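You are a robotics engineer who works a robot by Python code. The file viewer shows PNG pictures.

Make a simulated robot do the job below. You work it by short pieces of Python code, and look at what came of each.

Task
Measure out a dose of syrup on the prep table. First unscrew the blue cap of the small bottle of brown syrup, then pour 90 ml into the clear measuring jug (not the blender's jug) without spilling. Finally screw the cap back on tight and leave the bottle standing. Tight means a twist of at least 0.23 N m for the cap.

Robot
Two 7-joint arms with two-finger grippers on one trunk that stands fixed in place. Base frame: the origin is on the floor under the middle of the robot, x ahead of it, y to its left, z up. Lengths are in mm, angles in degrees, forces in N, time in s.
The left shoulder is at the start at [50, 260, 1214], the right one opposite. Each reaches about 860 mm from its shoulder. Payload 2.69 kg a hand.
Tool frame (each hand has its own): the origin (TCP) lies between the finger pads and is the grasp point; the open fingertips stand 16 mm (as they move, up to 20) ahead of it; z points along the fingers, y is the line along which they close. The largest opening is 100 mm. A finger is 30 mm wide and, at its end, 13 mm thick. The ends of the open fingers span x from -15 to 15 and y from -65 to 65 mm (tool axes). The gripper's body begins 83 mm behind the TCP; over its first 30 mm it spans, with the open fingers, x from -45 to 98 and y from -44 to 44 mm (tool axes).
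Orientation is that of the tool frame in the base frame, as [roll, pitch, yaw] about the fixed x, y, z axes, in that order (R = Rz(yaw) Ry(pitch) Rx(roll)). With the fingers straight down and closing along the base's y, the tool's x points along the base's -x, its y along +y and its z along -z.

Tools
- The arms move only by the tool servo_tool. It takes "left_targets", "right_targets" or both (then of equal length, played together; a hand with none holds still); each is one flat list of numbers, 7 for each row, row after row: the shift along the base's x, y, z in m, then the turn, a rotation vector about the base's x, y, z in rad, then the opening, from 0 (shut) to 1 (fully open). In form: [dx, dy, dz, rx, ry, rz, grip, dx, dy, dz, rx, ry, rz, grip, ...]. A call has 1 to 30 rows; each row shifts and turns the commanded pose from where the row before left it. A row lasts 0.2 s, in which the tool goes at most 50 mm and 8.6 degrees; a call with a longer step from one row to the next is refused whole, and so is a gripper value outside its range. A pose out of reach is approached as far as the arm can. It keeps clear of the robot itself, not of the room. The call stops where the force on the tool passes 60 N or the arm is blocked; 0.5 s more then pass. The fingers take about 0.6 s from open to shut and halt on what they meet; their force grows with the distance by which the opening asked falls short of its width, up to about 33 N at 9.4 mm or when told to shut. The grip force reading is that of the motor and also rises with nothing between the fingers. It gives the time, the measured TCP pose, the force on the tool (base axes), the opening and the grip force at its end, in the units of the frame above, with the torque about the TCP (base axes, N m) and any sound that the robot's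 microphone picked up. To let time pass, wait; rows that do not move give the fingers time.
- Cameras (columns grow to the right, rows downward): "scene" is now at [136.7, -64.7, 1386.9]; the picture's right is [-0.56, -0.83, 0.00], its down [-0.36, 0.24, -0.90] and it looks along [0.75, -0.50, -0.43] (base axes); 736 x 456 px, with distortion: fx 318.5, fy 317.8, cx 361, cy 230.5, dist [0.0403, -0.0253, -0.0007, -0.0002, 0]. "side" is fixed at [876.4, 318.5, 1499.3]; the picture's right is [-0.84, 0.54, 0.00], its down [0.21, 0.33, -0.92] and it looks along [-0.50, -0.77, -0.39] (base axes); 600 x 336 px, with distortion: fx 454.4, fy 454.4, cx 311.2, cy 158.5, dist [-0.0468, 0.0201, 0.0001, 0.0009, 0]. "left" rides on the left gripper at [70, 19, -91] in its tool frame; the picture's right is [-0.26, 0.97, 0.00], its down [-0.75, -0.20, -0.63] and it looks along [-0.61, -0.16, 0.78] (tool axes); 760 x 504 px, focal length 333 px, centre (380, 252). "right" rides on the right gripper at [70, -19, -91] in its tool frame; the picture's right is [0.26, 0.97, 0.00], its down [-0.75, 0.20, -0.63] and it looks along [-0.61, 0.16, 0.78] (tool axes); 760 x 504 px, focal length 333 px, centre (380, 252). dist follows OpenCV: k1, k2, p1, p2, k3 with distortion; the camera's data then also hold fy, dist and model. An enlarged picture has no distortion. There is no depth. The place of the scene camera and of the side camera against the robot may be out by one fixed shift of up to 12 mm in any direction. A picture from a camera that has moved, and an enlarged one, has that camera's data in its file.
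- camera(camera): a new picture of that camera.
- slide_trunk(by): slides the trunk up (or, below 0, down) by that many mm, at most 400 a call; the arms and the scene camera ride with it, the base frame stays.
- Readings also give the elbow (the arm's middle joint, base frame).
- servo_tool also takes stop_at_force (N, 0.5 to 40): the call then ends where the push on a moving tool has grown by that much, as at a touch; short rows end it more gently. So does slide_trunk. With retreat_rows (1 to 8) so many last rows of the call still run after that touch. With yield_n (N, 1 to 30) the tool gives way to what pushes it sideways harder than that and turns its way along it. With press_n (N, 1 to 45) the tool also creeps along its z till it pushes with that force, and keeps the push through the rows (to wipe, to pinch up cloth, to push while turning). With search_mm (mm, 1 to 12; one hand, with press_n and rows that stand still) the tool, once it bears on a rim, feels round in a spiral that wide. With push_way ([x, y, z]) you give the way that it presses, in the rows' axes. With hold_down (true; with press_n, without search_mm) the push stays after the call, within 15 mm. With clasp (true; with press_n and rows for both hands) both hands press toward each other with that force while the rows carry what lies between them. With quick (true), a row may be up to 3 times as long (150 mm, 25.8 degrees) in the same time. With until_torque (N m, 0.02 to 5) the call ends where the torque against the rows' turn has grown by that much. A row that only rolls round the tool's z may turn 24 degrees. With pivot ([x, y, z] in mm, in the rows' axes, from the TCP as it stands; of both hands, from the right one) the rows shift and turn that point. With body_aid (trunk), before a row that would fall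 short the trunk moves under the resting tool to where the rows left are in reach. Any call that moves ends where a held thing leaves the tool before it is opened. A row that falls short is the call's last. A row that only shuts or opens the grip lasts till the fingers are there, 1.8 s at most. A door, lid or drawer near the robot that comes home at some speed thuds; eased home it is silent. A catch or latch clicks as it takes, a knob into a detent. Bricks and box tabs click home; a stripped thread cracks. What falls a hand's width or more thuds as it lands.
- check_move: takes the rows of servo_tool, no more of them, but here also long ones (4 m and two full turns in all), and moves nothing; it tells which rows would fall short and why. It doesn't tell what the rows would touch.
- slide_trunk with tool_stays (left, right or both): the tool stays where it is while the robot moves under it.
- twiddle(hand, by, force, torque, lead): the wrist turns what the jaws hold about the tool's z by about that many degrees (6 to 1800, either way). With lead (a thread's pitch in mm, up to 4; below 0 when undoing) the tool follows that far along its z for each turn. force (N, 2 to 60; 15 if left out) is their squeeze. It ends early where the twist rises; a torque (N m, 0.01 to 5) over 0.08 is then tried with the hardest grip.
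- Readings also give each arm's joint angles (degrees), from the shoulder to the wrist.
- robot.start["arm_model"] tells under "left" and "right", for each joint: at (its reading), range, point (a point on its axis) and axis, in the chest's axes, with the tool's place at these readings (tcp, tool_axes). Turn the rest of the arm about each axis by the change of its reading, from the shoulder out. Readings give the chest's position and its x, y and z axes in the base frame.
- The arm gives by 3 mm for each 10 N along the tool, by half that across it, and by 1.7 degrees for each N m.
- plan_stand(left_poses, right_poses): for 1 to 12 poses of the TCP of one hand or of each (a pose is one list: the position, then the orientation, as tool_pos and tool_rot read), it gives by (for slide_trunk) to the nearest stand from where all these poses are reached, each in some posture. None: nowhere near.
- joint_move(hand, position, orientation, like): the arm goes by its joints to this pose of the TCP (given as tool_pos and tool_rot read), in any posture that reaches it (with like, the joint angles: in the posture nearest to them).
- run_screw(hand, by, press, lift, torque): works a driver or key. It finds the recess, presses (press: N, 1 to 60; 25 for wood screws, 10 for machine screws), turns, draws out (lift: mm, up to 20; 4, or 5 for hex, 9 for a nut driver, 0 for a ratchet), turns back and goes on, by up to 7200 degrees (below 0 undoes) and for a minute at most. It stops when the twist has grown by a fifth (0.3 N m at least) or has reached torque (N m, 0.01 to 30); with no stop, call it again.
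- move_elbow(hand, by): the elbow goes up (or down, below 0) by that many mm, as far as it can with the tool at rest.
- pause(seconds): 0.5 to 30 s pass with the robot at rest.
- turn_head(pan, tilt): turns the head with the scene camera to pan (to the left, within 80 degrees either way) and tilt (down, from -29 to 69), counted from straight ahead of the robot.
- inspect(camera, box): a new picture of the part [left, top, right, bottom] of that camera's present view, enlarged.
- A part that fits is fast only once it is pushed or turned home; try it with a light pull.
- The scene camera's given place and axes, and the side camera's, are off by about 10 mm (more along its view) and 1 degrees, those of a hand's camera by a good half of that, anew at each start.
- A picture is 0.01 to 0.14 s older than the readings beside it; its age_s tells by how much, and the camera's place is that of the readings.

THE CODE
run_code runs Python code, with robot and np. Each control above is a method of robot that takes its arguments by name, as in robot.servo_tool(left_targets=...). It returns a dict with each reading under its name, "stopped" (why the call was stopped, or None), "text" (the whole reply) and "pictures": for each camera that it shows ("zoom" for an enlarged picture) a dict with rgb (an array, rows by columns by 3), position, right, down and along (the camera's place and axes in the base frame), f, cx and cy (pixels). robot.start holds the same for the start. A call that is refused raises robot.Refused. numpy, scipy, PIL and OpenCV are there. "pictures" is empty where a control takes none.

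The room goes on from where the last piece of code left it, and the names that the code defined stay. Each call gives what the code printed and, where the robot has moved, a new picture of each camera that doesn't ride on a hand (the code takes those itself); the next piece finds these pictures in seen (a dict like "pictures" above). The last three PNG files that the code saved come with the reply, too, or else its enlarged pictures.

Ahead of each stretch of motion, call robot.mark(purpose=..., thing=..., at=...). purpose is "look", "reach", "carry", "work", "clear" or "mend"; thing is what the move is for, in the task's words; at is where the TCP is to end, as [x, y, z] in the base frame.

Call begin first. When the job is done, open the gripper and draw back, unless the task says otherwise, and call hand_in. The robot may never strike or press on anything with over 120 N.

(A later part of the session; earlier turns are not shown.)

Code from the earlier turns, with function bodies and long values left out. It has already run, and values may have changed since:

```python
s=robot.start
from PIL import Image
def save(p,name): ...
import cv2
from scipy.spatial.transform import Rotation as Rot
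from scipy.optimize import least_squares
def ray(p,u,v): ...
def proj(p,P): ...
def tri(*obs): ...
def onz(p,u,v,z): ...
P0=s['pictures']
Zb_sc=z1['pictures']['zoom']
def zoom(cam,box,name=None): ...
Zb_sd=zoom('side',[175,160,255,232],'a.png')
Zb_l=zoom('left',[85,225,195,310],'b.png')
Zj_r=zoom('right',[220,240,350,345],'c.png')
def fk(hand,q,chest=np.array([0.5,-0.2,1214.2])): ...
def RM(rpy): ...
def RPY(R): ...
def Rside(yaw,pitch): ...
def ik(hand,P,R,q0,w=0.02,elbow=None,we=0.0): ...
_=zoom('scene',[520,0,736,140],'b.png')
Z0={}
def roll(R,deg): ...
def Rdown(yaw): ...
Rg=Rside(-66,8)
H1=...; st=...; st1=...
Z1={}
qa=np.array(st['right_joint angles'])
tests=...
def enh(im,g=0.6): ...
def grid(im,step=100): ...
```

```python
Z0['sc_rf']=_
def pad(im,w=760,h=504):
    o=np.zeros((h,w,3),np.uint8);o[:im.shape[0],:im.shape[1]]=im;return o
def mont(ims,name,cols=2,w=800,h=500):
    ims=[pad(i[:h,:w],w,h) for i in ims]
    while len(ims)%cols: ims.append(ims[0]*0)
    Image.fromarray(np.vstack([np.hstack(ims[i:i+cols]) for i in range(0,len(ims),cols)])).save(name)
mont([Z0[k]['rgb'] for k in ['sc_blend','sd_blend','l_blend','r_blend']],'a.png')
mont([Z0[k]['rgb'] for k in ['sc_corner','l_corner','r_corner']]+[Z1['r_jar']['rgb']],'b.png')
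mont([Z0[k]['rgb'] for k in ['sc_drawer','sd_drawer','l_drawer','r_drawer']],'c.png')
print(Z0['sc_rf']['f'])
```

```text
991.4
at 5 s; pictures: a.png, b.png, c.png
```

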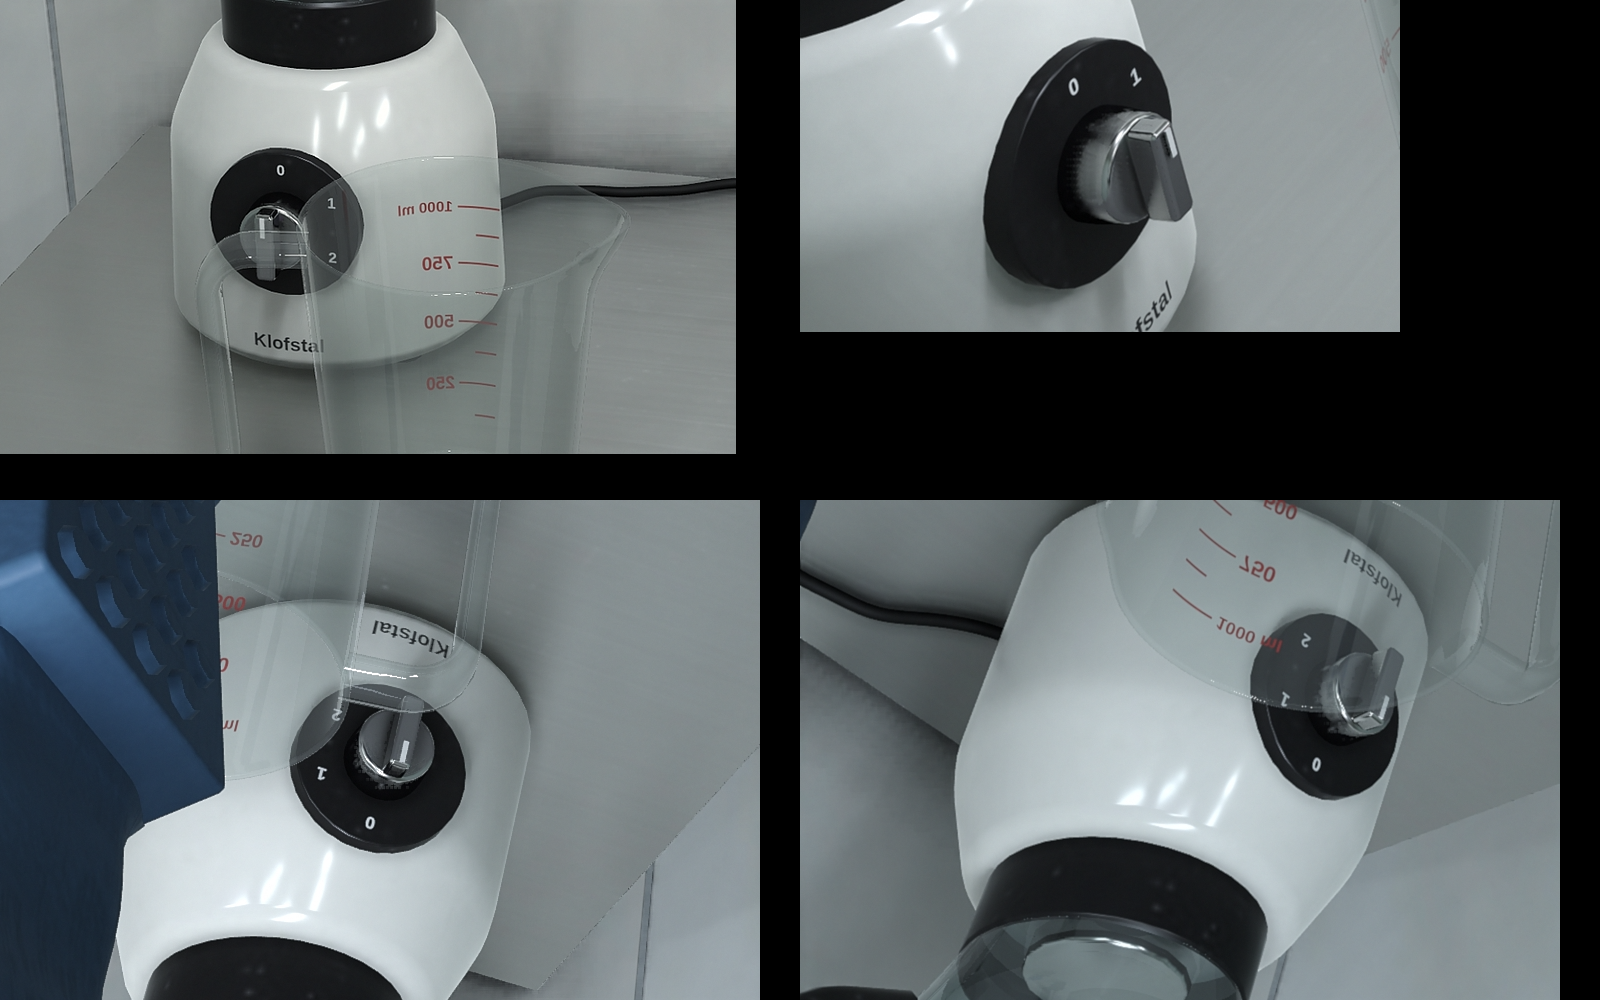

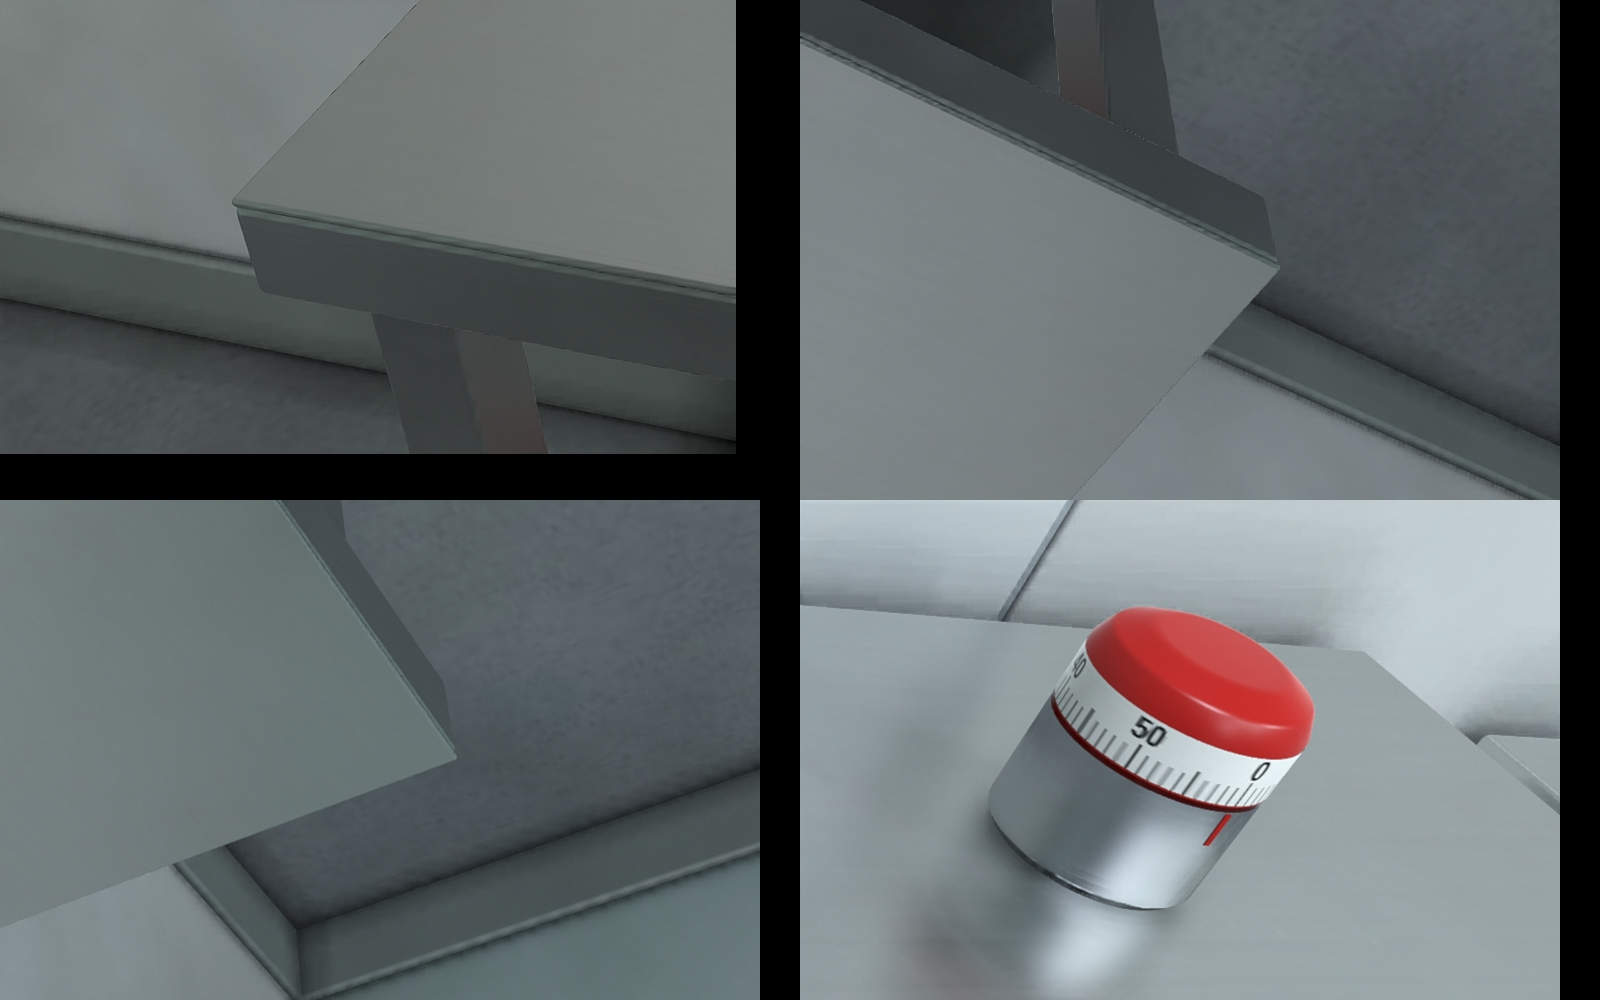

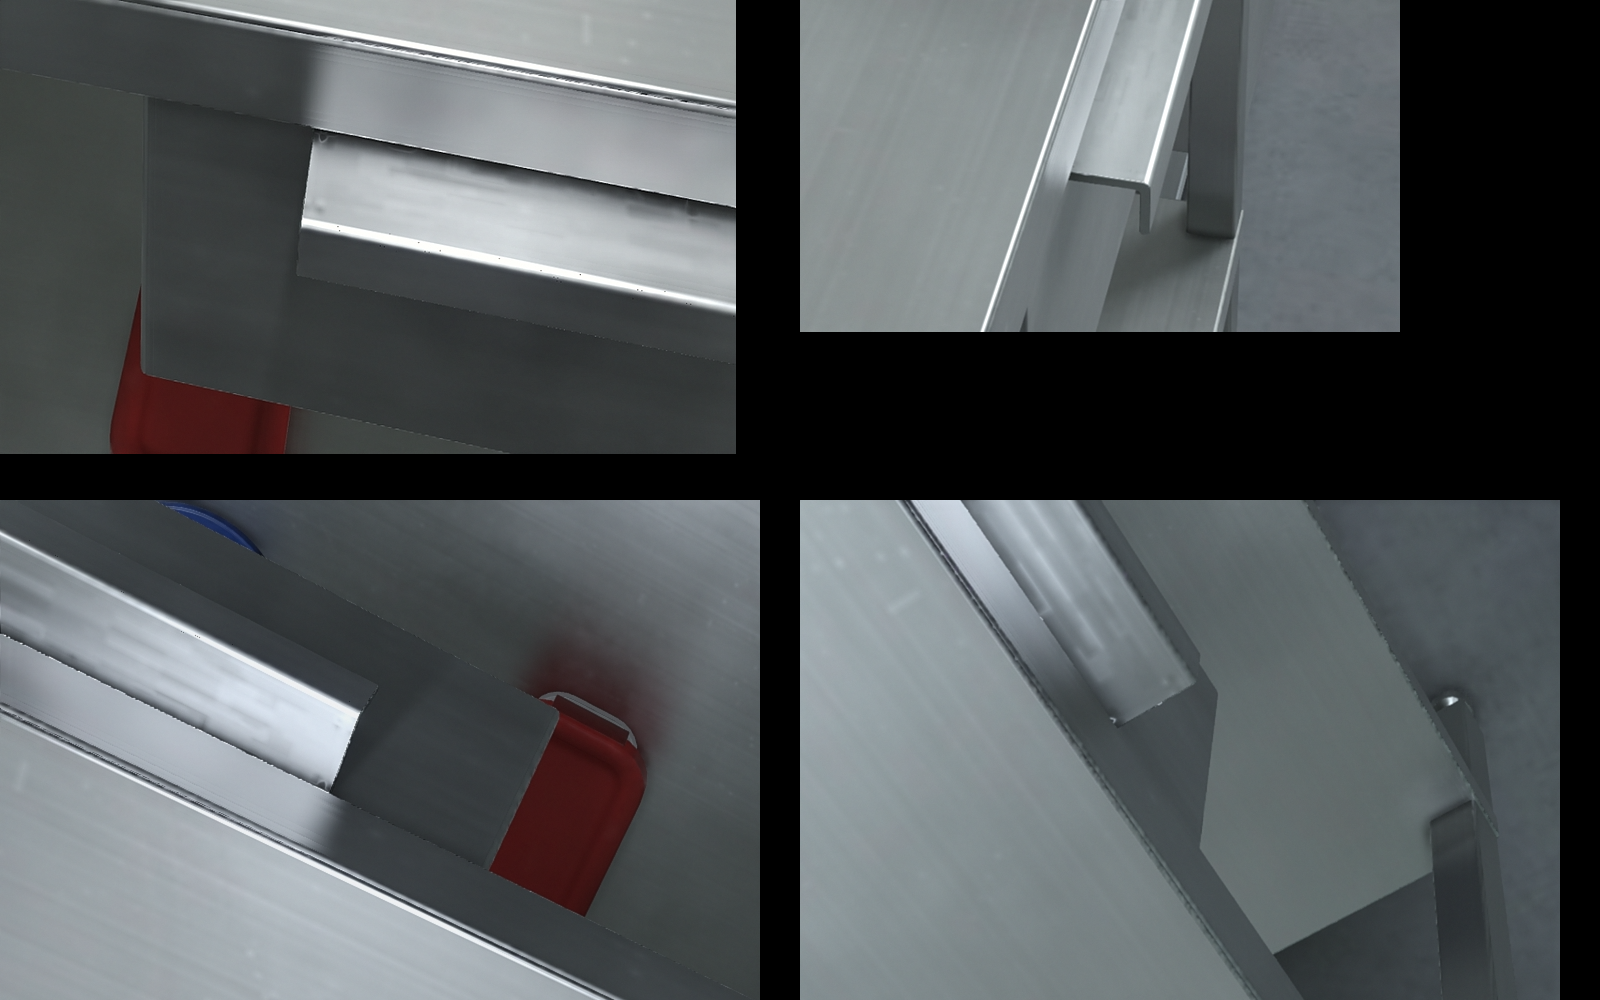

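```python
def corr(p,c):
    A=np.stack([p['right'],p['down'],p['along']],1).astype(float)
    U,_s,Vt=np.linalg.svd(A);A=U@Vt
    B=A@Rot.from_rotvec(np.radians(c[3:6])).as_matrix()
    q=dict(p);q['position']=np.array(p['position'])+A@c[:3];q['right'],q['down'],q['along']=B.T
    return q
def bluemask(im,seed=None):
    f=cv2.GaussianBlur(im,(0,0),0.8).astype(float)
    m=((f[...,2]>1.3*f[...,1]+2)&(f[...,2]>1.45*f[...,0])).astype(np.uint8)
    m=cv2.morphologyEx(m,cv2.MORPH_CLOSE,np.ones((5,5),np.uint8));m=cv2.morphologyEx(m,cv2.MORPH_OPEN,np.ones((3,3),np.uint8))
    n,l,stt,_c=cv2.connectedComponentsWithStats(m)
    k=l[seed[1],seed[0]] if seed else 1+np.argmax(stt[1:,4])
    return (l==k)
ANG=np.radians(np.arange(0,360,15));DIRS=np.stack([np.cos(ANG),np.sin(ANG)],1)
def support(m):
    v,u=np.nonzero(m);return (np.stack([u,v],1)@DIRS.T).max(0)+0.3
TH=np.linspace(0,2*np.pi,90,endpoint=False)
def circ(x,y,z,r): return np.stack([x+r*np.cos(TH),y+r*np.sin(TH),z+0*TH],1)
def capmodel(x,y,zt,r,h): return np.vstack([circ(x,y,zt,r-2),circ(x,y,zt-.6,r-.8),circ(x,y,zt-2,r),circ(x,y,zt-h,r)])
def cupmodel(x,y,zt,rt,zb,rb): return np.vstack([circ(x,y,zt,rt),circ(x,y,zb+1,rb)])
capviews=[('scene',Zb_sc,(397,95)),('side',Zb_sd,(290,55)),('left',Zb_l,(255,400)),('right',Z1['r_cap'],(380,160))]
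capS=[support(bluemask(p['rgb'],sd_)) for c,p,sd_ in capviews]
cupviews=[('scene',Z0['sc_cup1'],0),('left',Z0['l_cup1'],0),('scene',Z0['sc_cup2'],1)]
cupS=[support(bluemask(p['rgb'])) for c,p,i in cupviews]
Z1['sc_timer']=zoom('scene',[555,225,677,301]);Z1['sd_timer']=zoom('side',[160,120,260,176])
mont([Z1['sc_timer']['rgb'],Z1['sd_timer']['rgb'],Z0['r_cup1']['rgb'],Z1['r_cup2']['rgb'],Z0['r_cup2']['rgb'],Z0['sd_cups']['rgb']],'a.png')
ims=[]
for c,p,sd_ in capviews+[(c,p,None) for c,p,i in cupviews[:2]]:
    m=bluemask(p['rgb'],sd_).astype(np.uint8);im=p['rgb'].copy();cs,_h=cv2.findContours(m,cv2.RETR_EXTERNAL,cv2.CHAIN_APPROX_NONE);cv2.drawContours(im,cs,-1,(255,255,0),1);ims.append(im)
mont(ims,'b.png')
```

```text
at 5 s; pictures: a.png, b.png
```

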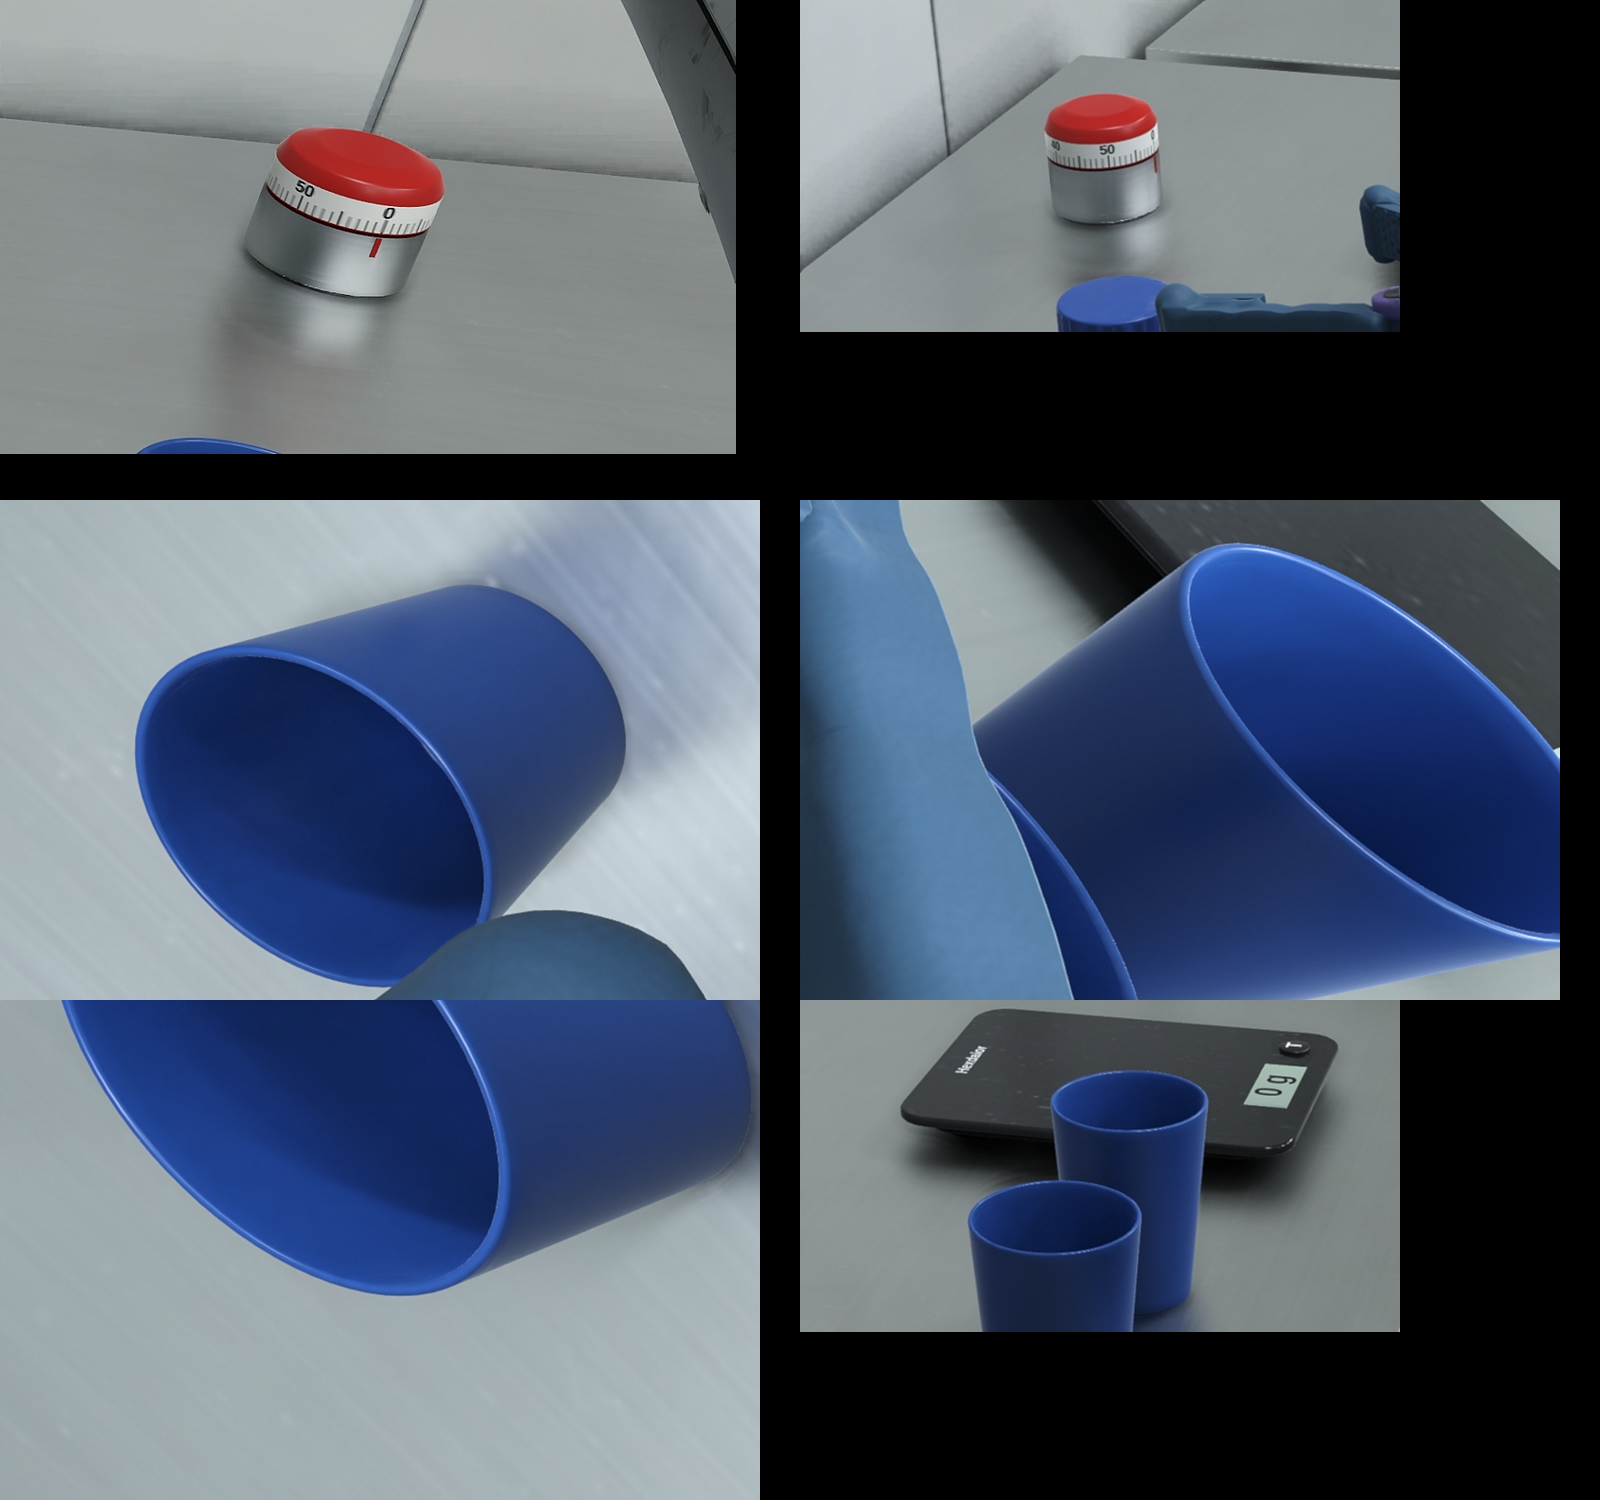

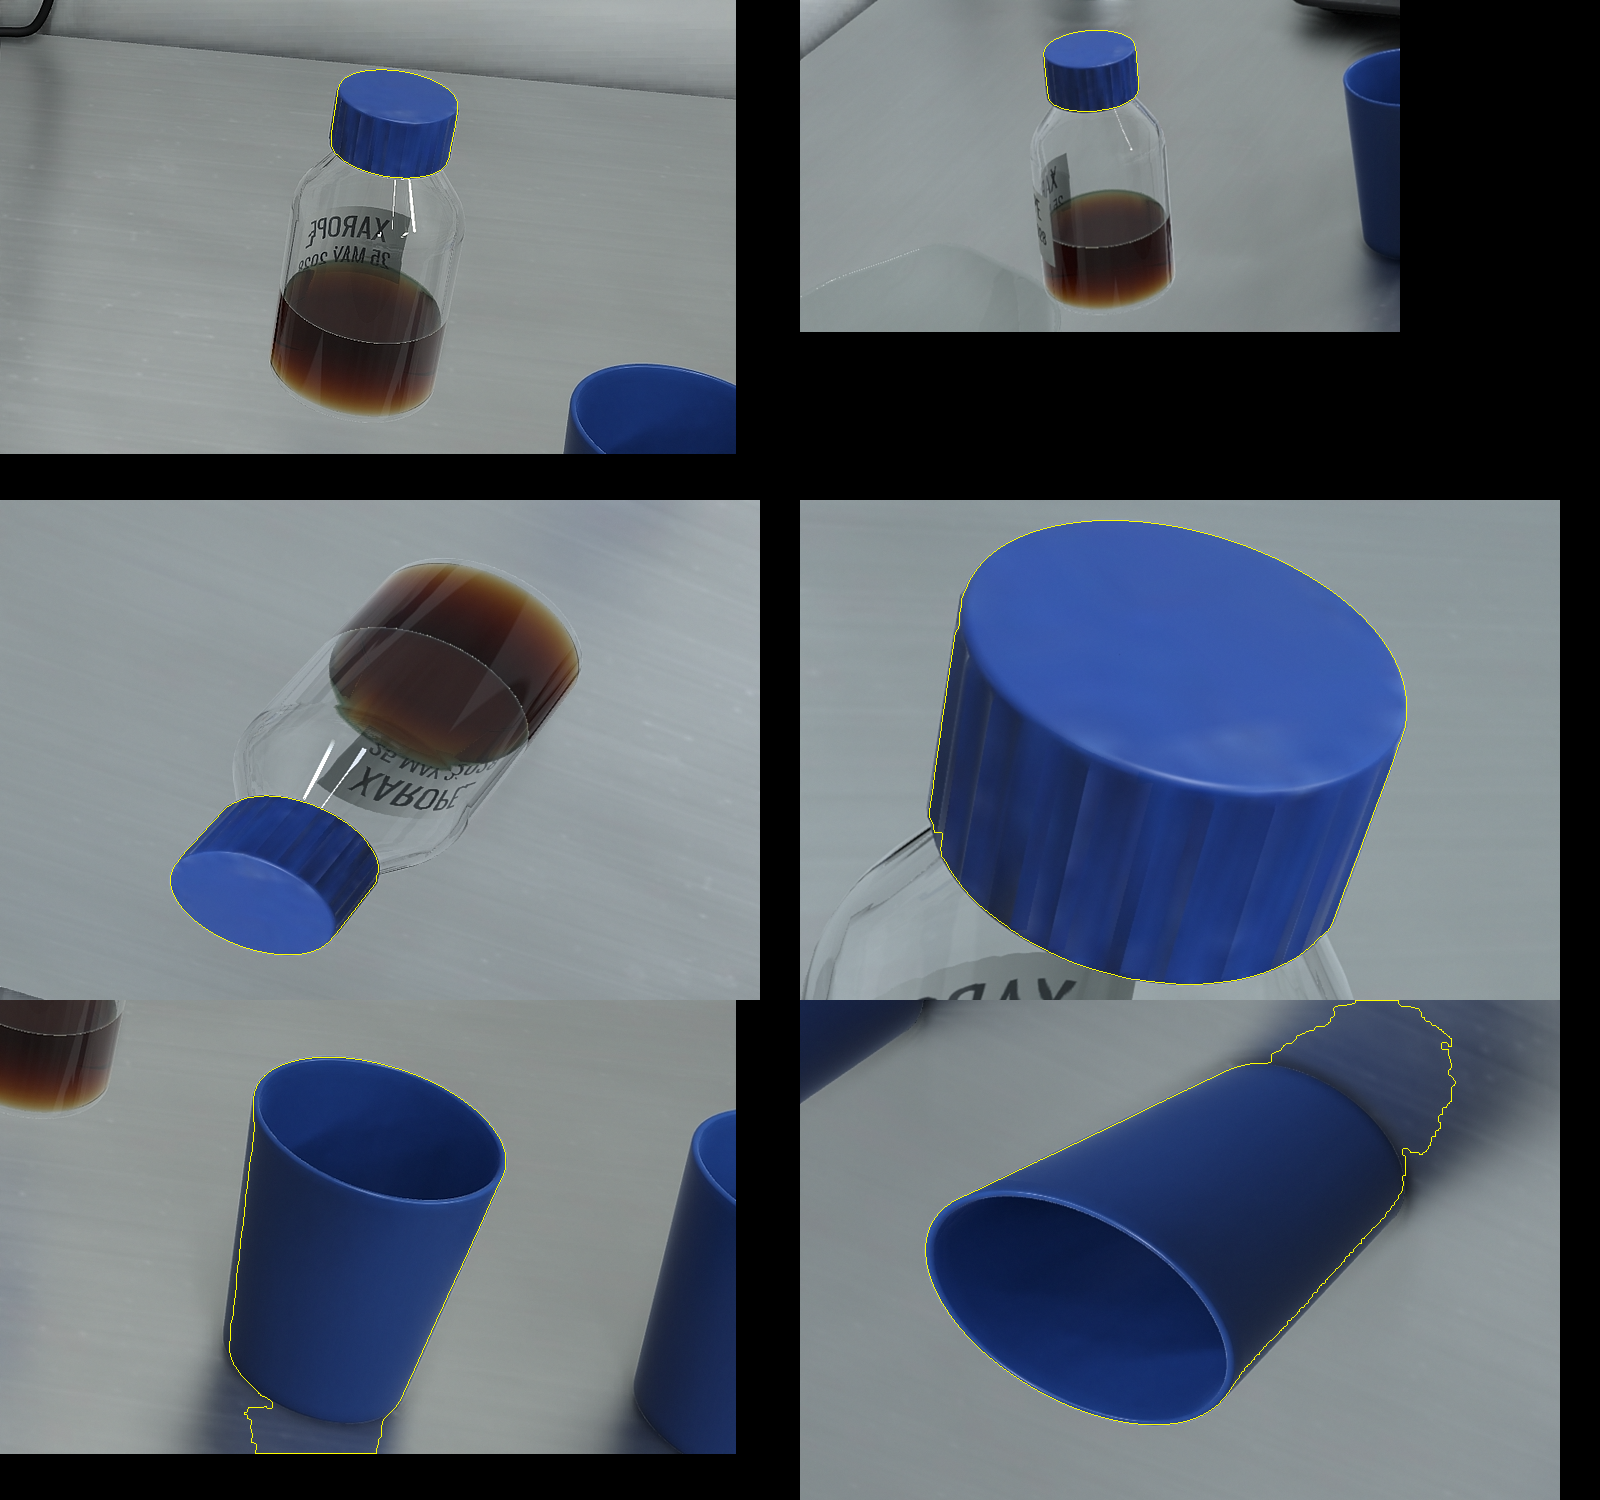

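```python
CAMS=['scene','side','left','right']
feat={
 '0':[('scene',Z0['sc_blend'],280.5,170.5),('side',Z0['sd_blend'],274,87),('left',Z0['l_blend'],370,323),('right',Z0['r_blend'],516.5,264.5)],
 '1':[('scene',Z0['sc_blend'],331.5,203),('side',Z0['sd_blend'],336,76),('left',Z0['l_blend'],321,273),('right',Z0['r_blend'],485,199)],
 '2':[('scene',Z0['sc_blend'],332.5,258),('left',Z0['l_blend'],337,215),('right',Z0['r_blend'],506,140)],
 'corner':[('scene',Z0['sc_corner'],233,202),('left',Z0['l_corner'],479,268),('right',Z0['r_corner'],456,257)],
 'dr':[('scene',Z0['sc_drawer'],302,228),('side',Z0['sd_drawer'],349,186),('left',Z0['l_drawer'],360,212),('right',Z0['r_drawer'],396,182)],
 'dr2':[('scene',Z0['sc_drawer'],297,274),('side',Z0['sd_drawer'],349,233),('left',Z0['l_drawer'],378,185)],
 'm1000a':[('scene',Z0['sc_blend'],458,206.5),('right',Z0['r_blend'],412,117)],
 'm1000b':[('scene',Z0['sc_blend'],499,210),('right',Z0['r_blend'],373,90)],
 't50':[('scene',Z1['sc_timer'],305,189),('side',Z1['sd_timer'],307,149.5),('right',Z1['r_jar'],349,231.5)],
 't0':[('scene',Z1['sc_timer'],389,213),('right',Z1['r_jar'],460,272)],
 'far':[('side',Z1['sd_timer'],279,56),('right',Z1['r_jar'],563,152)]}
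def T(st,h): return np.array(st[h+'_tool_pos'],float),RM(st[h+'_tool_rot'])
# (cam,pic,state,hand,sx,sy,front,u,v)
pads=[('right',Z1['r_padL'],st1,'right',1,-1,0,375,294),('right',Z1['r_padL'],st1,'right',-1,-1,0,387,482),('right',Z1['r_padL'],st1,'right',1,-1,1,395,118),
('right',Z1['r_padR'],st1,'right',1,1,0,393,299),('right',Z1['r_padR'],st1,'right',-1,1,0,252,461),('right',Z1['r_padR'],st1,'right',1,1,1,355,104),
('left',Z0['l_padL'],s,'left',1,-1,0,370,299),('left',Z0['l_padL'],s,'left',-1,-1,0,489,455),('left',Z0['l_padL'],s,'left',1,-1,1,381,97),
('left',Z0['l_padR'],s,'left',1,1,0,310,302),('left',Z0['l_padR'],s,'left',-1,1,0,306,472),('left',Z0['l_padR'],s,'left',1,1,1,299,108),
('scene',Z0['sc_rf'],s,'right',-1,-1,0,430,181),('scene',Z0['sc_rf'],s,'right',1,-1,0,560,178),('scene',Z0['sc_rf'],s,'right',-1,-1,1,399,316),('scene',Z0['sc_rf'],s,'right',1,-1,1,519,321),
('side',Z0['sd_rf'],s,'right',-1,-1,0,133,102),('side',Z0['sd_rf'],s,'right',1,-1,0,163,99),('side',Z0['sd_lf'],s,'left',-1,-1,0,116,72),('side',Z0['sd_lf'],s,'left',1,-1,0,159,67)]
rims=[]
for c,p,i,a0,a1 in [('scene',Z0['sc_cup1'],0,210,355),('left',Z0['l_cup1'],0,75,225),('scene',Z0['sc_cup2'],1,225,355),('right',Z0['r_cup1'],0,90,240),('right',Z0['r_cup2'],1,80,140),('side',Z0['sd_cups'],1,240,350)]:
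    k=(np.degrees(ANG)>=a0)&(np.degrees(ANG)<=a1);rims.append((c,p,i,k,support(bluemask(p['rgb']))))
fk_=list(feat)
x0=np.r_[np.zeros(24),[11,48,-20,11,52,8],[542,-640,1045,24,25],[374,-585,283,-688,1003,40],np.concatenate([tri(*[o[1:] for o in feat[k]])[0] for k in fk_])]
def res(x,show=False):
    C={c:x[6*i:6*i+6] for i,c in enumerate(CAMS)};e={}
    e['prior']=x[:24]/np.r_[[10,10,12,1,1,1]*2,[5,5,6,.6,.6,.6]*2]
    pd=x[24:30];ee=[]
    for c,p,stt,h,sx,sy,fr,u,v in pads:
        P,R=T(stt,h);X=P+R@(pd[3*fr:3*fr+3]*[sx,sy,1]);d=np.linalg.norm(X-p['position'])
        ee.append((proj(corr(p,C[c]),X)[0]-[u,v])*d/p['f']/(0.7 if fr else 0.5))
    e['pads']=np.concatenate(ee)
    e['cap']=np.concatenate([((proj(corr(p,C[c]),capmodel(*x[30:35]))@DIRS.T).max(0)-S)/(6 if c=='right' else 2.5) for (c,p,_s),S in zip(capviews,capS)])
    e['rims']=np.concatenate([((proj(corr(p,C[c]),circ(x[35+2*i],x[36+2*i],x[39],x[40]))@DIRS.T).max(0)-S)[k]/3 for c,p,i,k,S in rims])
    for j,k in enumerate(fk_):
        X=x[41+3*j:44+3*j];e[k]=np.concatenate([(proj(corr(p,C[c]),X)[0]-[u,v])/2 for c,p,u,v in feat[k]])
    if show:
        for k in e: print(k,round(float(np.sqrt(np.mean(e[k]**2))),2),round(float(np.abs(e[k]).max()),2))
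    return np.concatenate(list(e.values()))
sol=least_squares(res,x0,loss='soft_l1');x=sol.x;res(x,True)
sdv=np.sqrt(np.diag(np.linalg.inv(sol.jac.T@sol.jac)))
C={c:x[6*i:6*i+6] for i,c in enumerate(CAMS)}
print(C);print('pad',x[24:30]);print('cap',x[30:35],sdv[30:35]);print('cups',x[35:41])
for j,k in enumerate(fk_): print(k,x[41+3*j:44+3*j])
for h in ['left','right']:
    P,R=T(s,h);print(R.T@(P0[h]['position']-P),R.T@(corr(P0[h],C[h])['position']-P))
```

```text
prior 0.75 1.69
pads 1.88 10.57
cap 0.17 0.54
rims 0.76 4.46
0 0.44 0.95
1 0.34 0.48
2 0.2 0.33
corner 0.36 0.69
dr 0.52 1.02
dr2 0.24 0.39
m1000a 0.11 0.15
m1000b 0.35 0.46
t50 0.52 1.05
t0 0.04 0.06
far 0.15 0.26
{'scene': array([ -2.82,   2.99, -13.07,  -0.73,  -0.93,  -0.8 ]), 'side': array([12.7 , 12.99, -4.97,  0.17,  0.04, -0.48]), 'left': array([-4.79, -4.04, -4.53,  0.42,  0.08, -0.33]), 'right': array([ 0.3 ,  1.72, 10.11, -0.3 , -0.25, -0.26])}
pad [ 10.4   42.86 -22.54  10.77  51.02   4.44]
cap [ 538.12 -618.7  1042.61   23.55   26.19] [0.89 1.59 1.08 0.21 0.48]
cups [ 371.87 -576.35  280.07 -669.31 1001.73   36.91]
0 [ 841.55 -386.34 1010.26]
1 [ 823.93 -402.71  996.44]
2 [ 822.46 -401.44  969.47]
corner [729.73 -25.67 897.84]
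dr [ 414.64 -304.09  849.12]
dr2 [ 414.5  -303.81  827.71]
m1000a [ 748.09 -425.03 1021.9 ]
m1000b [ 736.85 -438.4  1021.78]
t50 [  400.26 -1011.63   947.56]
t0 [  370.38 -1020.38   947.16]
far [  315.38 -1289.48   903.91]
[ 69.12  20.36 -91.62] [ 76.15  17.28 -92.59]
[ 70.8  -15.56 -91.17] [ 63.43 -13.25 -84.41]
at 5 s; pictures: none, as the robot has not moved
```

```python
pd=x[24:30]
for c,p,stt,h,sx,sy,fr,u,v in pads:
    P,R=T(stt,h);X=P+R@(pd[3*fr:3*fr+3]*[sx,sy,1]);d=np.linalg.norm(X-p['position'])
    print(c,h,sx,sy,fr,(proj(corr(p,C[c]),X)[0]-[u,v])*d/p['f'])
P,R=T(st1,'right')
for p in (H1,Z1['r_cap']): print(R.T@(p['position']-P),R.T@p['along'],R.T@p['right'])
P,R=T(s,'right')
for p in (P0['right'],Z0['r_cup1']): print(R.T@(p['position']-P),R.T@p['along'],R.T@p['right'])
P,R=T(s,'left')
for p in (P0['left'],Z0['l_cup1']): print(R.T@(p['position']-P),R.T@p['along'],R.T@p['right'])
```

```text
right right 1 -1 0 [-0.   -0.23]
right right -1 -1 0 [-0.05 -0.26]
right right 1 -1 1 [ 0.13 -0.56]
right right 1 1 0 [-0.04  0.13]
right right -1 1 0 [0.15 0.56]
right right 1 1 1 [0.63 0.04]
left left 1 -1 0 [ 0.12 -0.1 ]
left left -1 -1 0 [ 0.07 -0.07]
left left 1 -1 1 [-0.02 -0.48]
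left left 1 1 0 [-0.1   0.13]
left left -1 1 0 [-0.26  0.13]
left left 1 1 1 [-0.18  0.24]
scene right -1 -1 0 [1.05 0.3 ]
scene right 1 -1 0 [-0.32 -0.12]
scene right -1 -1 1 [ 0.07 -0.31]
scene right 1 -1 1 [-0.54 -0.06]
side right -1 -1 0 [-5.29 -0.84]
side right 1 -1 0 [ 0.3 -0.8]
side left -1 -1 0 [-0.76  0.57]
side left 1 -1 0 [1.49 0.56]
[ 68.2  -19.13 -92.27] [-0.61  0.16  0.78] [ 0.26  0.97 -0.  ]
[ 68.2  -19.13 -92.27] [-0.61  0.16  0.78] [ 0.26  0.97 -0.  ]
[ 70.8  -15.56 -91.17] [-0.61  0.17  0.78] [ 0.26  0.97 -0.  ]
[ 70.8  -15.56 -91.17] [-0.61  0.17  0.78] [ 0.26  0.97 -0.  ]
[ 69.12  20.36 -91.62] [-0.61 -0.16  0.78] [-0.26  0.97  0.  ]
[ 69.12  20.36 -91.62] [-0.61 -0.16  0.78] [-0.26  0.97  0.  ]
at 5 s; pictures: none, as the robot has not moved
```

```python
def mount(h):
    sg=1 if h=='left' else -1
    a=np.radians(15)*sg;t=np.radians(39.0)
    al=np.array([-np.sin(t)*np.cos(a),-np.sin(t)*np.sin(a),np.cos(t)]);ri=np.array([-np.sin(a),np.cos(a),0])
    return np.array([70,18.8*sg,-91.]),np.stack([ri,np.cross(al,ri),al],1)
def fuse(stt,h,pic=None):
    P,R=T(stt,h);Pf,Rf,_p=fk(h,np.array(stt[h+'_joint angles']),np.array(stt['chest position'],float))
    Ps=[P,Pf];Rs=[R,Rf]
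    if pic is not None:
        m,A=mount(h);Rc=Rot.from_matrix(np.stack([pic['right'],pic['down'],pic['along']],1)).as_matrix()@A.T
        Rs.append(Rc);Ps.append(np.array(pic['position'])-R@m)
    return np.mean(Ps,0),Rot.from_matrix(np.array(Rs)).mean().as_matrix()
def reseat(p,h,PR):
    m,A=mount(h);q=dict(p);q['position']=PR[0]+PR[1]@m;q['right'],q['down'],q['along']=(PR[1]@A).T;return q
F={('left',0):fuse(s,'left',P0['left']),('right',0):fuse(s,'right',P0['right']),('right',1):fuse(st1,'right',H1)}
for k in F: print(k,F[k][0],RPY(F[k][1]))
def inplace(p,h,i): p.update(reseat(p,h,F[(h,i)]))
for k,p in Z0.items():
    if k.startswith('r_'): inplace(p,'right',0)
    if k.startswith('l_'): inplace(p,'left',0)
for k,p in Z1.items():
    if k.startswith('r_'): inplace(p,'right',1)
inplace(Zb_l,'left',0);inplace(Zj_r,'right',0)
pads=[q for i,q in enumerate(pads) if i!=16]
_T=T
def T(stt,h):
    if stt is s: return F[(h,0)]
    if stt is st1 and h=='right': return F[(h,1)]
    return _T(stt,h)
sol=least_squares(res,x,loss='soft_l1');x=sol.x;res(x,True)
sdv=np.sqrt(np.diag(np.linalg.inv(sol.jac.T@sol.jac)))
C={c:x[6*i:6*i+6] for i,c in enumerate(CAMS)}
print(C);print('pad',x[24:30]);print('cap',x[30:35],sdv[30:35]);print('cups',x[35:41])
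for j,k in enumerate(fk_): print(k,x[41+3*j:44+3*j])
xBA=x.copy()
mont([enh(Z0['sc_jug']['rgb'],1),Z0['sd_jugtop']['rgb']],'a.png')
```

```text
('left', 0) [ 304.91  -47.87 1385.01] [-179.92   -0.05 -179.93]
('right', 0) [ 219.42 -306.65 1379.85] [-179.99    0.03 -179.99]
('right', 1) [ 494.8  -530.73 1075.22] [-178.04  -81.88  -67.87]
prior 0.69 1.83
pads 0.7 2.96
cap 0.15 0.46
rims 0.75 4.71
0 0.14 0.24
1 0.2 0.41
2 0.2 0.26
corner 0.04 0.08
dr 0.47 0.75
dr2 0.23 0.35
m1000a 0.12 0.15
m1000b 0.12 0.15
t50 0.16 0.24
t0 0.13 0.23
far 0.03 0.06
{'scene': array([ -3.73,   4.85, -11.77,  -0.52,  -0.81,  -0.6 ]), 'side': array([10.87, 11.59, -4.92,  0.03,  0.14, -0.14]), 'left': array([-2.8 , -4.66, -3.35,  0.15, -0.07, -0.17]), 'right': array([-0.79,  2.65, 10.99, -0.46, -0.11,  0.1 ])}
pad [ 10.46  42.98 -20.94  10.78  51.03   5.89]
cap [ 538.04 -618.98 1042.66   23.49   26.19] [0.83 1.52 1.03 0.21 0.48]
cups [ 372.54 -576.6   280.52 -668.72 1000.66   37.  ]
0 [ 842.37 -388.29 1011.28]
1 [ 824.73 -404.58  997.35]
2 [ 823.95 -403.42  969.85]
corner [732.57 -27.1  898.55]
dr [ 416.77 -304.28  848.37]
dr2 [ 416.65 -304.05  826.88]
m1000a [ 749.37 -426.98 1021.88]
m1000b [ 738.06 -440.3  1021.72]
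t50 [  398.71 -1009.28   947.76]
t0 [  368.84 -1017.24   947.51]
far [  309.98 -1297.55   900.36]
at 5 s; pictures: a.png
```

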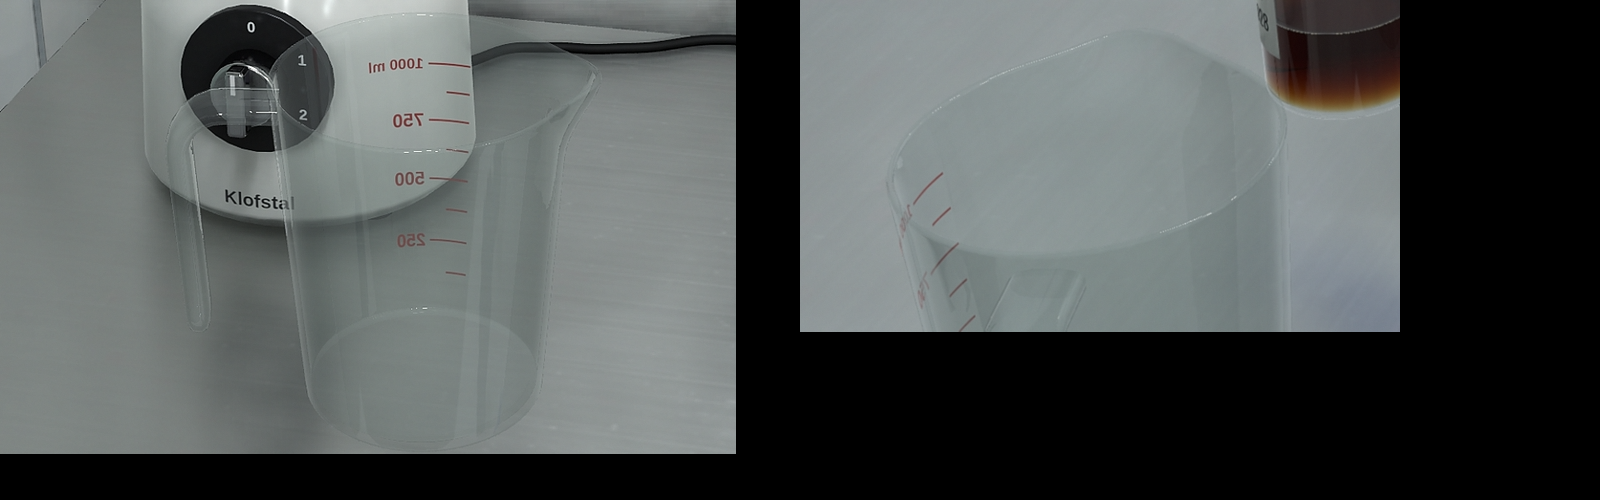

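```python
def cp(c,p): return corr(p,C[c])
def fitcirc(obs,x0,fix=None):
    def f(v):
        v=np.array(v)
        if fix:
            for i,a in fix.items(): v[i]=a
        return [np.linalg.norm(onz(p,u,w,v[2])[:2]-v[:2])-v[3] for p,uvs in obs for u,w in uvs]
    r=least_squares(f,x0,loss='soft_l1',f_scale=0.5);return r.x,np.round(r.fun,1)
a=cp('scene',Z0['sc_jug']);b=cp('side',Z0['sd_jugtop']);b2=cp('side',Z0['sd_jugbot']);jr=cp('right',Zj_r)
print('rim',fitcirc([(a,[(267,75),(285,112),(330,138),(410,152),(470,148),(330,24),(420,13),(470,16)]),(b,[(87,181),(160,90),(130,230),(250,256),(365,232),(440,197),(487,125)])],[707,-415,1040,58]))
print('floor',fitcirc([(a,[(422,309),(311,375),(534,372)]),(b2,[(250,106),(350,86),(460,150),(350,262),(250,279),(164,210)])],[707,-415,903,48]))
ms=[(470,67),(469,95),(468,123),(468,152),(467,182),(467,212),(466,243),(465,275)]
md=[(b,143,173),(b,151,208),(b,158,244),(b,167,280),(b,175,316),(b2,158,26),(b2,167,65),(b2,176,104)]
for m1,m2 in zip(ms,md): print(tri((a,*m1),m2))
print('spout',tri((a,601,75),(b,327,30)),'handle end',tri((a,199,322),(b2,226,308),(jr,543,273)))
bs=cp('scene',Zb_sc);br=cp('right',Z1['r_body']);bd=cp('side',Zb_sd)
fx={0:538.04,1:-618.98}
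print('level',fitcirc([(bs,[(283,297),(320,331),(390,344),(441,327)]),(br,[(197,290),(250,355),(370,393),(465,360)]),(bd,[(300,247),(260,243),(350,234),(367,218)])],[538,-619,950,33],fx))
print('inner bottom',fitcirc([(bs,[(272,362),(310,400),(370,416),(425,400)]),(br,[(190,400),(250,460),(335,482),(410,462)])],[538,-619,903,33],fx))
# outline of body: distance of silhouette rays from the axis
def axd(p,u,v,c=(538.04,-618.98)):
    o,d=ray(p,u,v);t=((np.array(c)-o[:2])@d[:2])/(d[:2]@d[:2]);X=o+t*d;return round(float(np.linalg.norm(X[:2]-c)),1),round(float(X[2]),1)
print([axd(br,*q) for q in [(182,360),(192,250),(204,130),(230,55),(548,160),(475,355),(440,430),(530,90)]])
print([axd(bd,*q) for q in [(231,150),(366,140),(371,215),(375,275),(250,110),(340,98)]])
```

```text
rim (array([ 701.74, -393.74, 1045.15,   59.66]), array([ 0.3, -1.9, -1.2,  0. ,  0.5,  2. , -0.5,  0. ,  0.1, -0. , -1.3,  0.9, -0.1,  1. , -0.3]))
floor (array([ 701.58, -393.83,  904.45,   47.71]), array([-0.9, -0. , -0.6,  0.9,  0. ,  0.3, -1.2,  1.5,  0.1]))
(array([ 738.06, -440.49, 1021.33]), [0.1, 0.1])
(array([ 737.51, -439.63, 1008.37]), [0.1, 0.1])
(array([ 737.3 , -438.94,  994.97]), [0.1, 0.1])
(array([ 736.46, -438.35,  981.14]), [0.2, 0.2])
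(array([ 735.85, -437.55,  966.96]), [0.0, 0.0])
(array([ 735.2 , -437.05,  952.04]), [0.1, 0.1])
(array([ 734.55, -436.04,  936.63]), [0.2, 0.2])
(array([ 733.81, -435.07,  920.73]), [0.1, 0.1])
spout (array([ 669.58, -459.15, 1042.83]), [0.7, 0.7]) handle end (array([ 750.03, -314.49,  931.81]), [0.9, 1.4, 0.5])
level (array([ 538.  , -631.31,  943.04,   34.22]), array([ 0.2,  1.2, -0.1,  0.2, -0.1, -1.4, -0.9,  0.5, -0.3,  0.1,  0.1, -0. ]))
inner bottom (array([ 538.  , -615.62,  906.52,   34.3 ]), array([-0.3, -0.3,  0.4,  0.2,  0.2, -0.6, -0.2,  0.5]))
[(34.3, 902.4), (34.7, 945.1), (34.8, 982.3), (31.6, 1001.9), (33.0, 997.7), (34.8, 933.1), (34.0, 898.9), (24.9, 1011.1)]
[(34.3, 986.9), (35.4, 984.8), (35.1, 939.5), (34.8, 902.2), (22.7, 1008.6), (23.7, 1010.5)]
at 5 s; pictures: none, as the robot has not moved
```

```python
T=_T
B0=np.array([538.0,-619.0]);JUG=np.array([701.7,-393.8])
def rows(P,R,poses,g):
    out=[]
    for i,(p,r) in enumerate(poses):
        gi=g[i] if hasattr(g,'__len__') else g
        out+=[*((p-P)/1000),*Rot.from_matrix(r@R.T).as_rotvec(),gi];P,R=p,r
    return [float(v) for v in out]
def line(P,R,P1,R1,n,ease=True):
    rv=Rot.from_matrix(R1@R.T).as_rotvec();o=[]
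    for i in range(1,n+1):
        t=i/n
        if ease: t=t*t*(3-2*t)
        o.append((P+(P1-P)*t,Rot.from_rotvec(rv*t).as_matrix()@R))
    return o
def brief(r,hs=('left','right')):
    print('t',r['time_s'],'stopped',r['stopped'],'chest',r['chest position'])
    for h in hs: print(h,*[f"{k}={r[h+'_'+k]}" for k in ['tool_pos','tool_rot','force','torque','finger_gap','grip_force','joint angles','elbow']])
    for l in r['text'].split('\n'):
        if not l.startswith(('left_','right_','time_s','chest','trunk travel','head pan')): print('>>',l)
robot.mark(purpose='reach',thing='small bottle of brown syrup',at=[538,-619,960])
st=robot.slide_trunk(by=-105);brief(st)
H2=robot.camera(camera='right')['pictures']['right'];st2=st
PR=fuse(st,'right',H2);p=cp('right',reseat(H2,'right',PR))
im=H2['rgb'].copy()
for X in (capmodel(*xBA[30:35]),circ(*B0,943,34.2)):
    for u,v in proj(p,X): cv2.circle(im,(int(round(u)),int(round(v))),0,(255,255,0),1)
Image.fromarray(im).save('a.png')
Rg=Rside(-66,5);Pg=np.r_[B0,960.]+Rg[:,2]*2
print(robot.check_move(right_targets=rows(*PR,line(*PR,Pg,Rg,8),1))['text'])
```

```text
t 7.1 stopped None chest [-0.7, 0.4, 1110.1]
left tool_pos=[302.8, -48.6, 1280.0] tool_rot=[-179.8, -0.1, -179.9] force=[0.1, 0.3, -0.4] torque=[-0.02, -0.03, 0.03] finger_gap=100.3 grip_force=0.0 joint angles=[132.7, -0.9, -70.8, 72.2, -50.6, 115.2, -90.1] elbow=[286.7, 235.6, 1336.8]
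right tool_pos=[493.0, -529.6, 970.6] tool_rot=[-178.7, -81.8, -67.2] force=[-0.6, -0.1, 0.1] torque=[-0.03, -0.03, 0.01] finger_gap=99.8 grip_force=0.0 joint angles=[-54.5, 131.9, 20.8, 114.2, 31.7, -100.4, -40.5] elbow=[243.0, -502.0, 1225.7]
every row is in reach
at 7 s; pictures: scene, side, a.png
```

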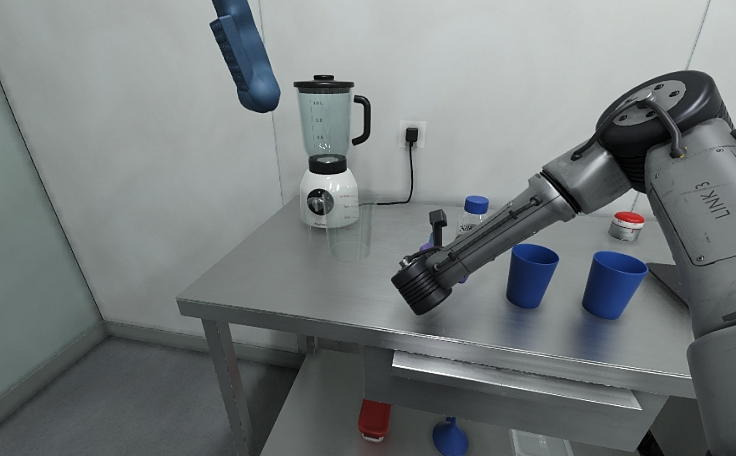

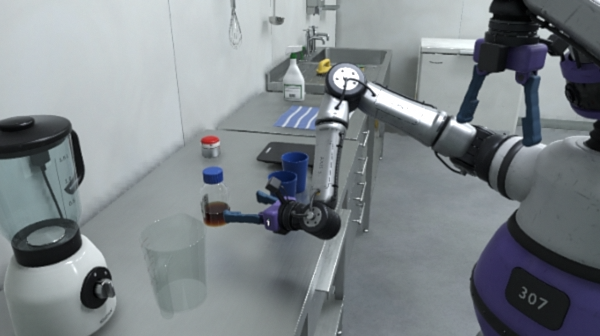

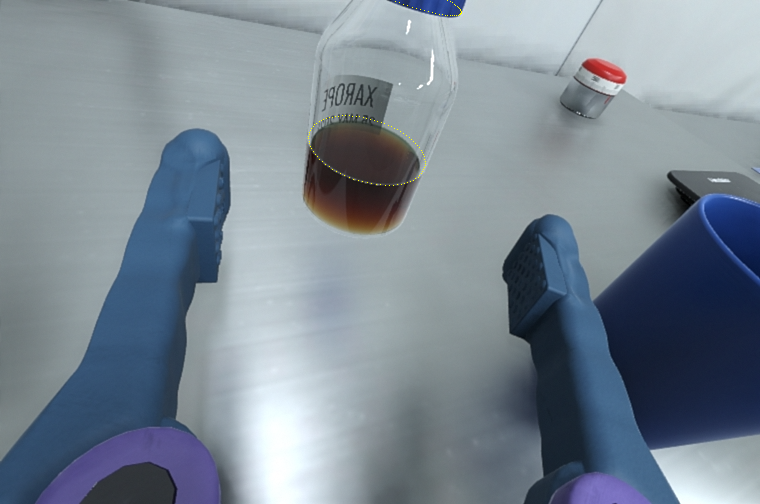

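```python
Z2={'r_body':reseat(zoom('right',[270,100,480,240]),'right',PR)}
Pg=np.r_[B0,960.]+Rg[:,2]*1.5
st=robot.servo_tool(right_targets=rows(*PR,line(*PR,Pg,Rg,8),1));brief(st,['right'])
H3=robot.camera(camera='right')['pictures']['right']
PR=fuse(st,'right',H3);p=cp('right',reseat(H3,'right',PR));print(PR[0],Pg,PR[1].T@(np.r_[B0,960]-PR[0]))
def overlay(p,Xs,name=None,col=(255,255,0)):
    im=p['rgb'].copy()
    for X in Xs:
        for u,v in proj(p,X):
            if abs(u)<5000 and abs(v)<5000: cv2.circle(im,(int(round(u)),int(round(v))),0,col,1)
    if name: Image.fromarray(im).save(name)
    return im
overlay(p,[circ(*B0,943,34.2),circ(*B0,905,34.2)],'a.png');
```

```text
t 9.2 stopped None chest [-0.5, 0.2, 1110.1]
right tool_pos=[541.5, -622.9, 958.2] tool_rot=[179.6, -84.8, -65.8] force=[0.7, -0.4, -0.7] torque=[-0.02, 0.02, 0.01] finger_gap=99.8 grip_force=0.0 joint angles=[-58.5, 130.5, 17.0, 96.1, 25.9, -85.9, -43.1] elbow=[245.9, -503.6, 1207.2]
>> right joints allow a turn about the tool's z of: [220.0, -140.0]
[ 541.4  -622.44  959.28] [ 538.61 -620.37  959.87] [ 0.31  1.73 -4.57]
at 9 s; pictures: scene, side, a.png
```

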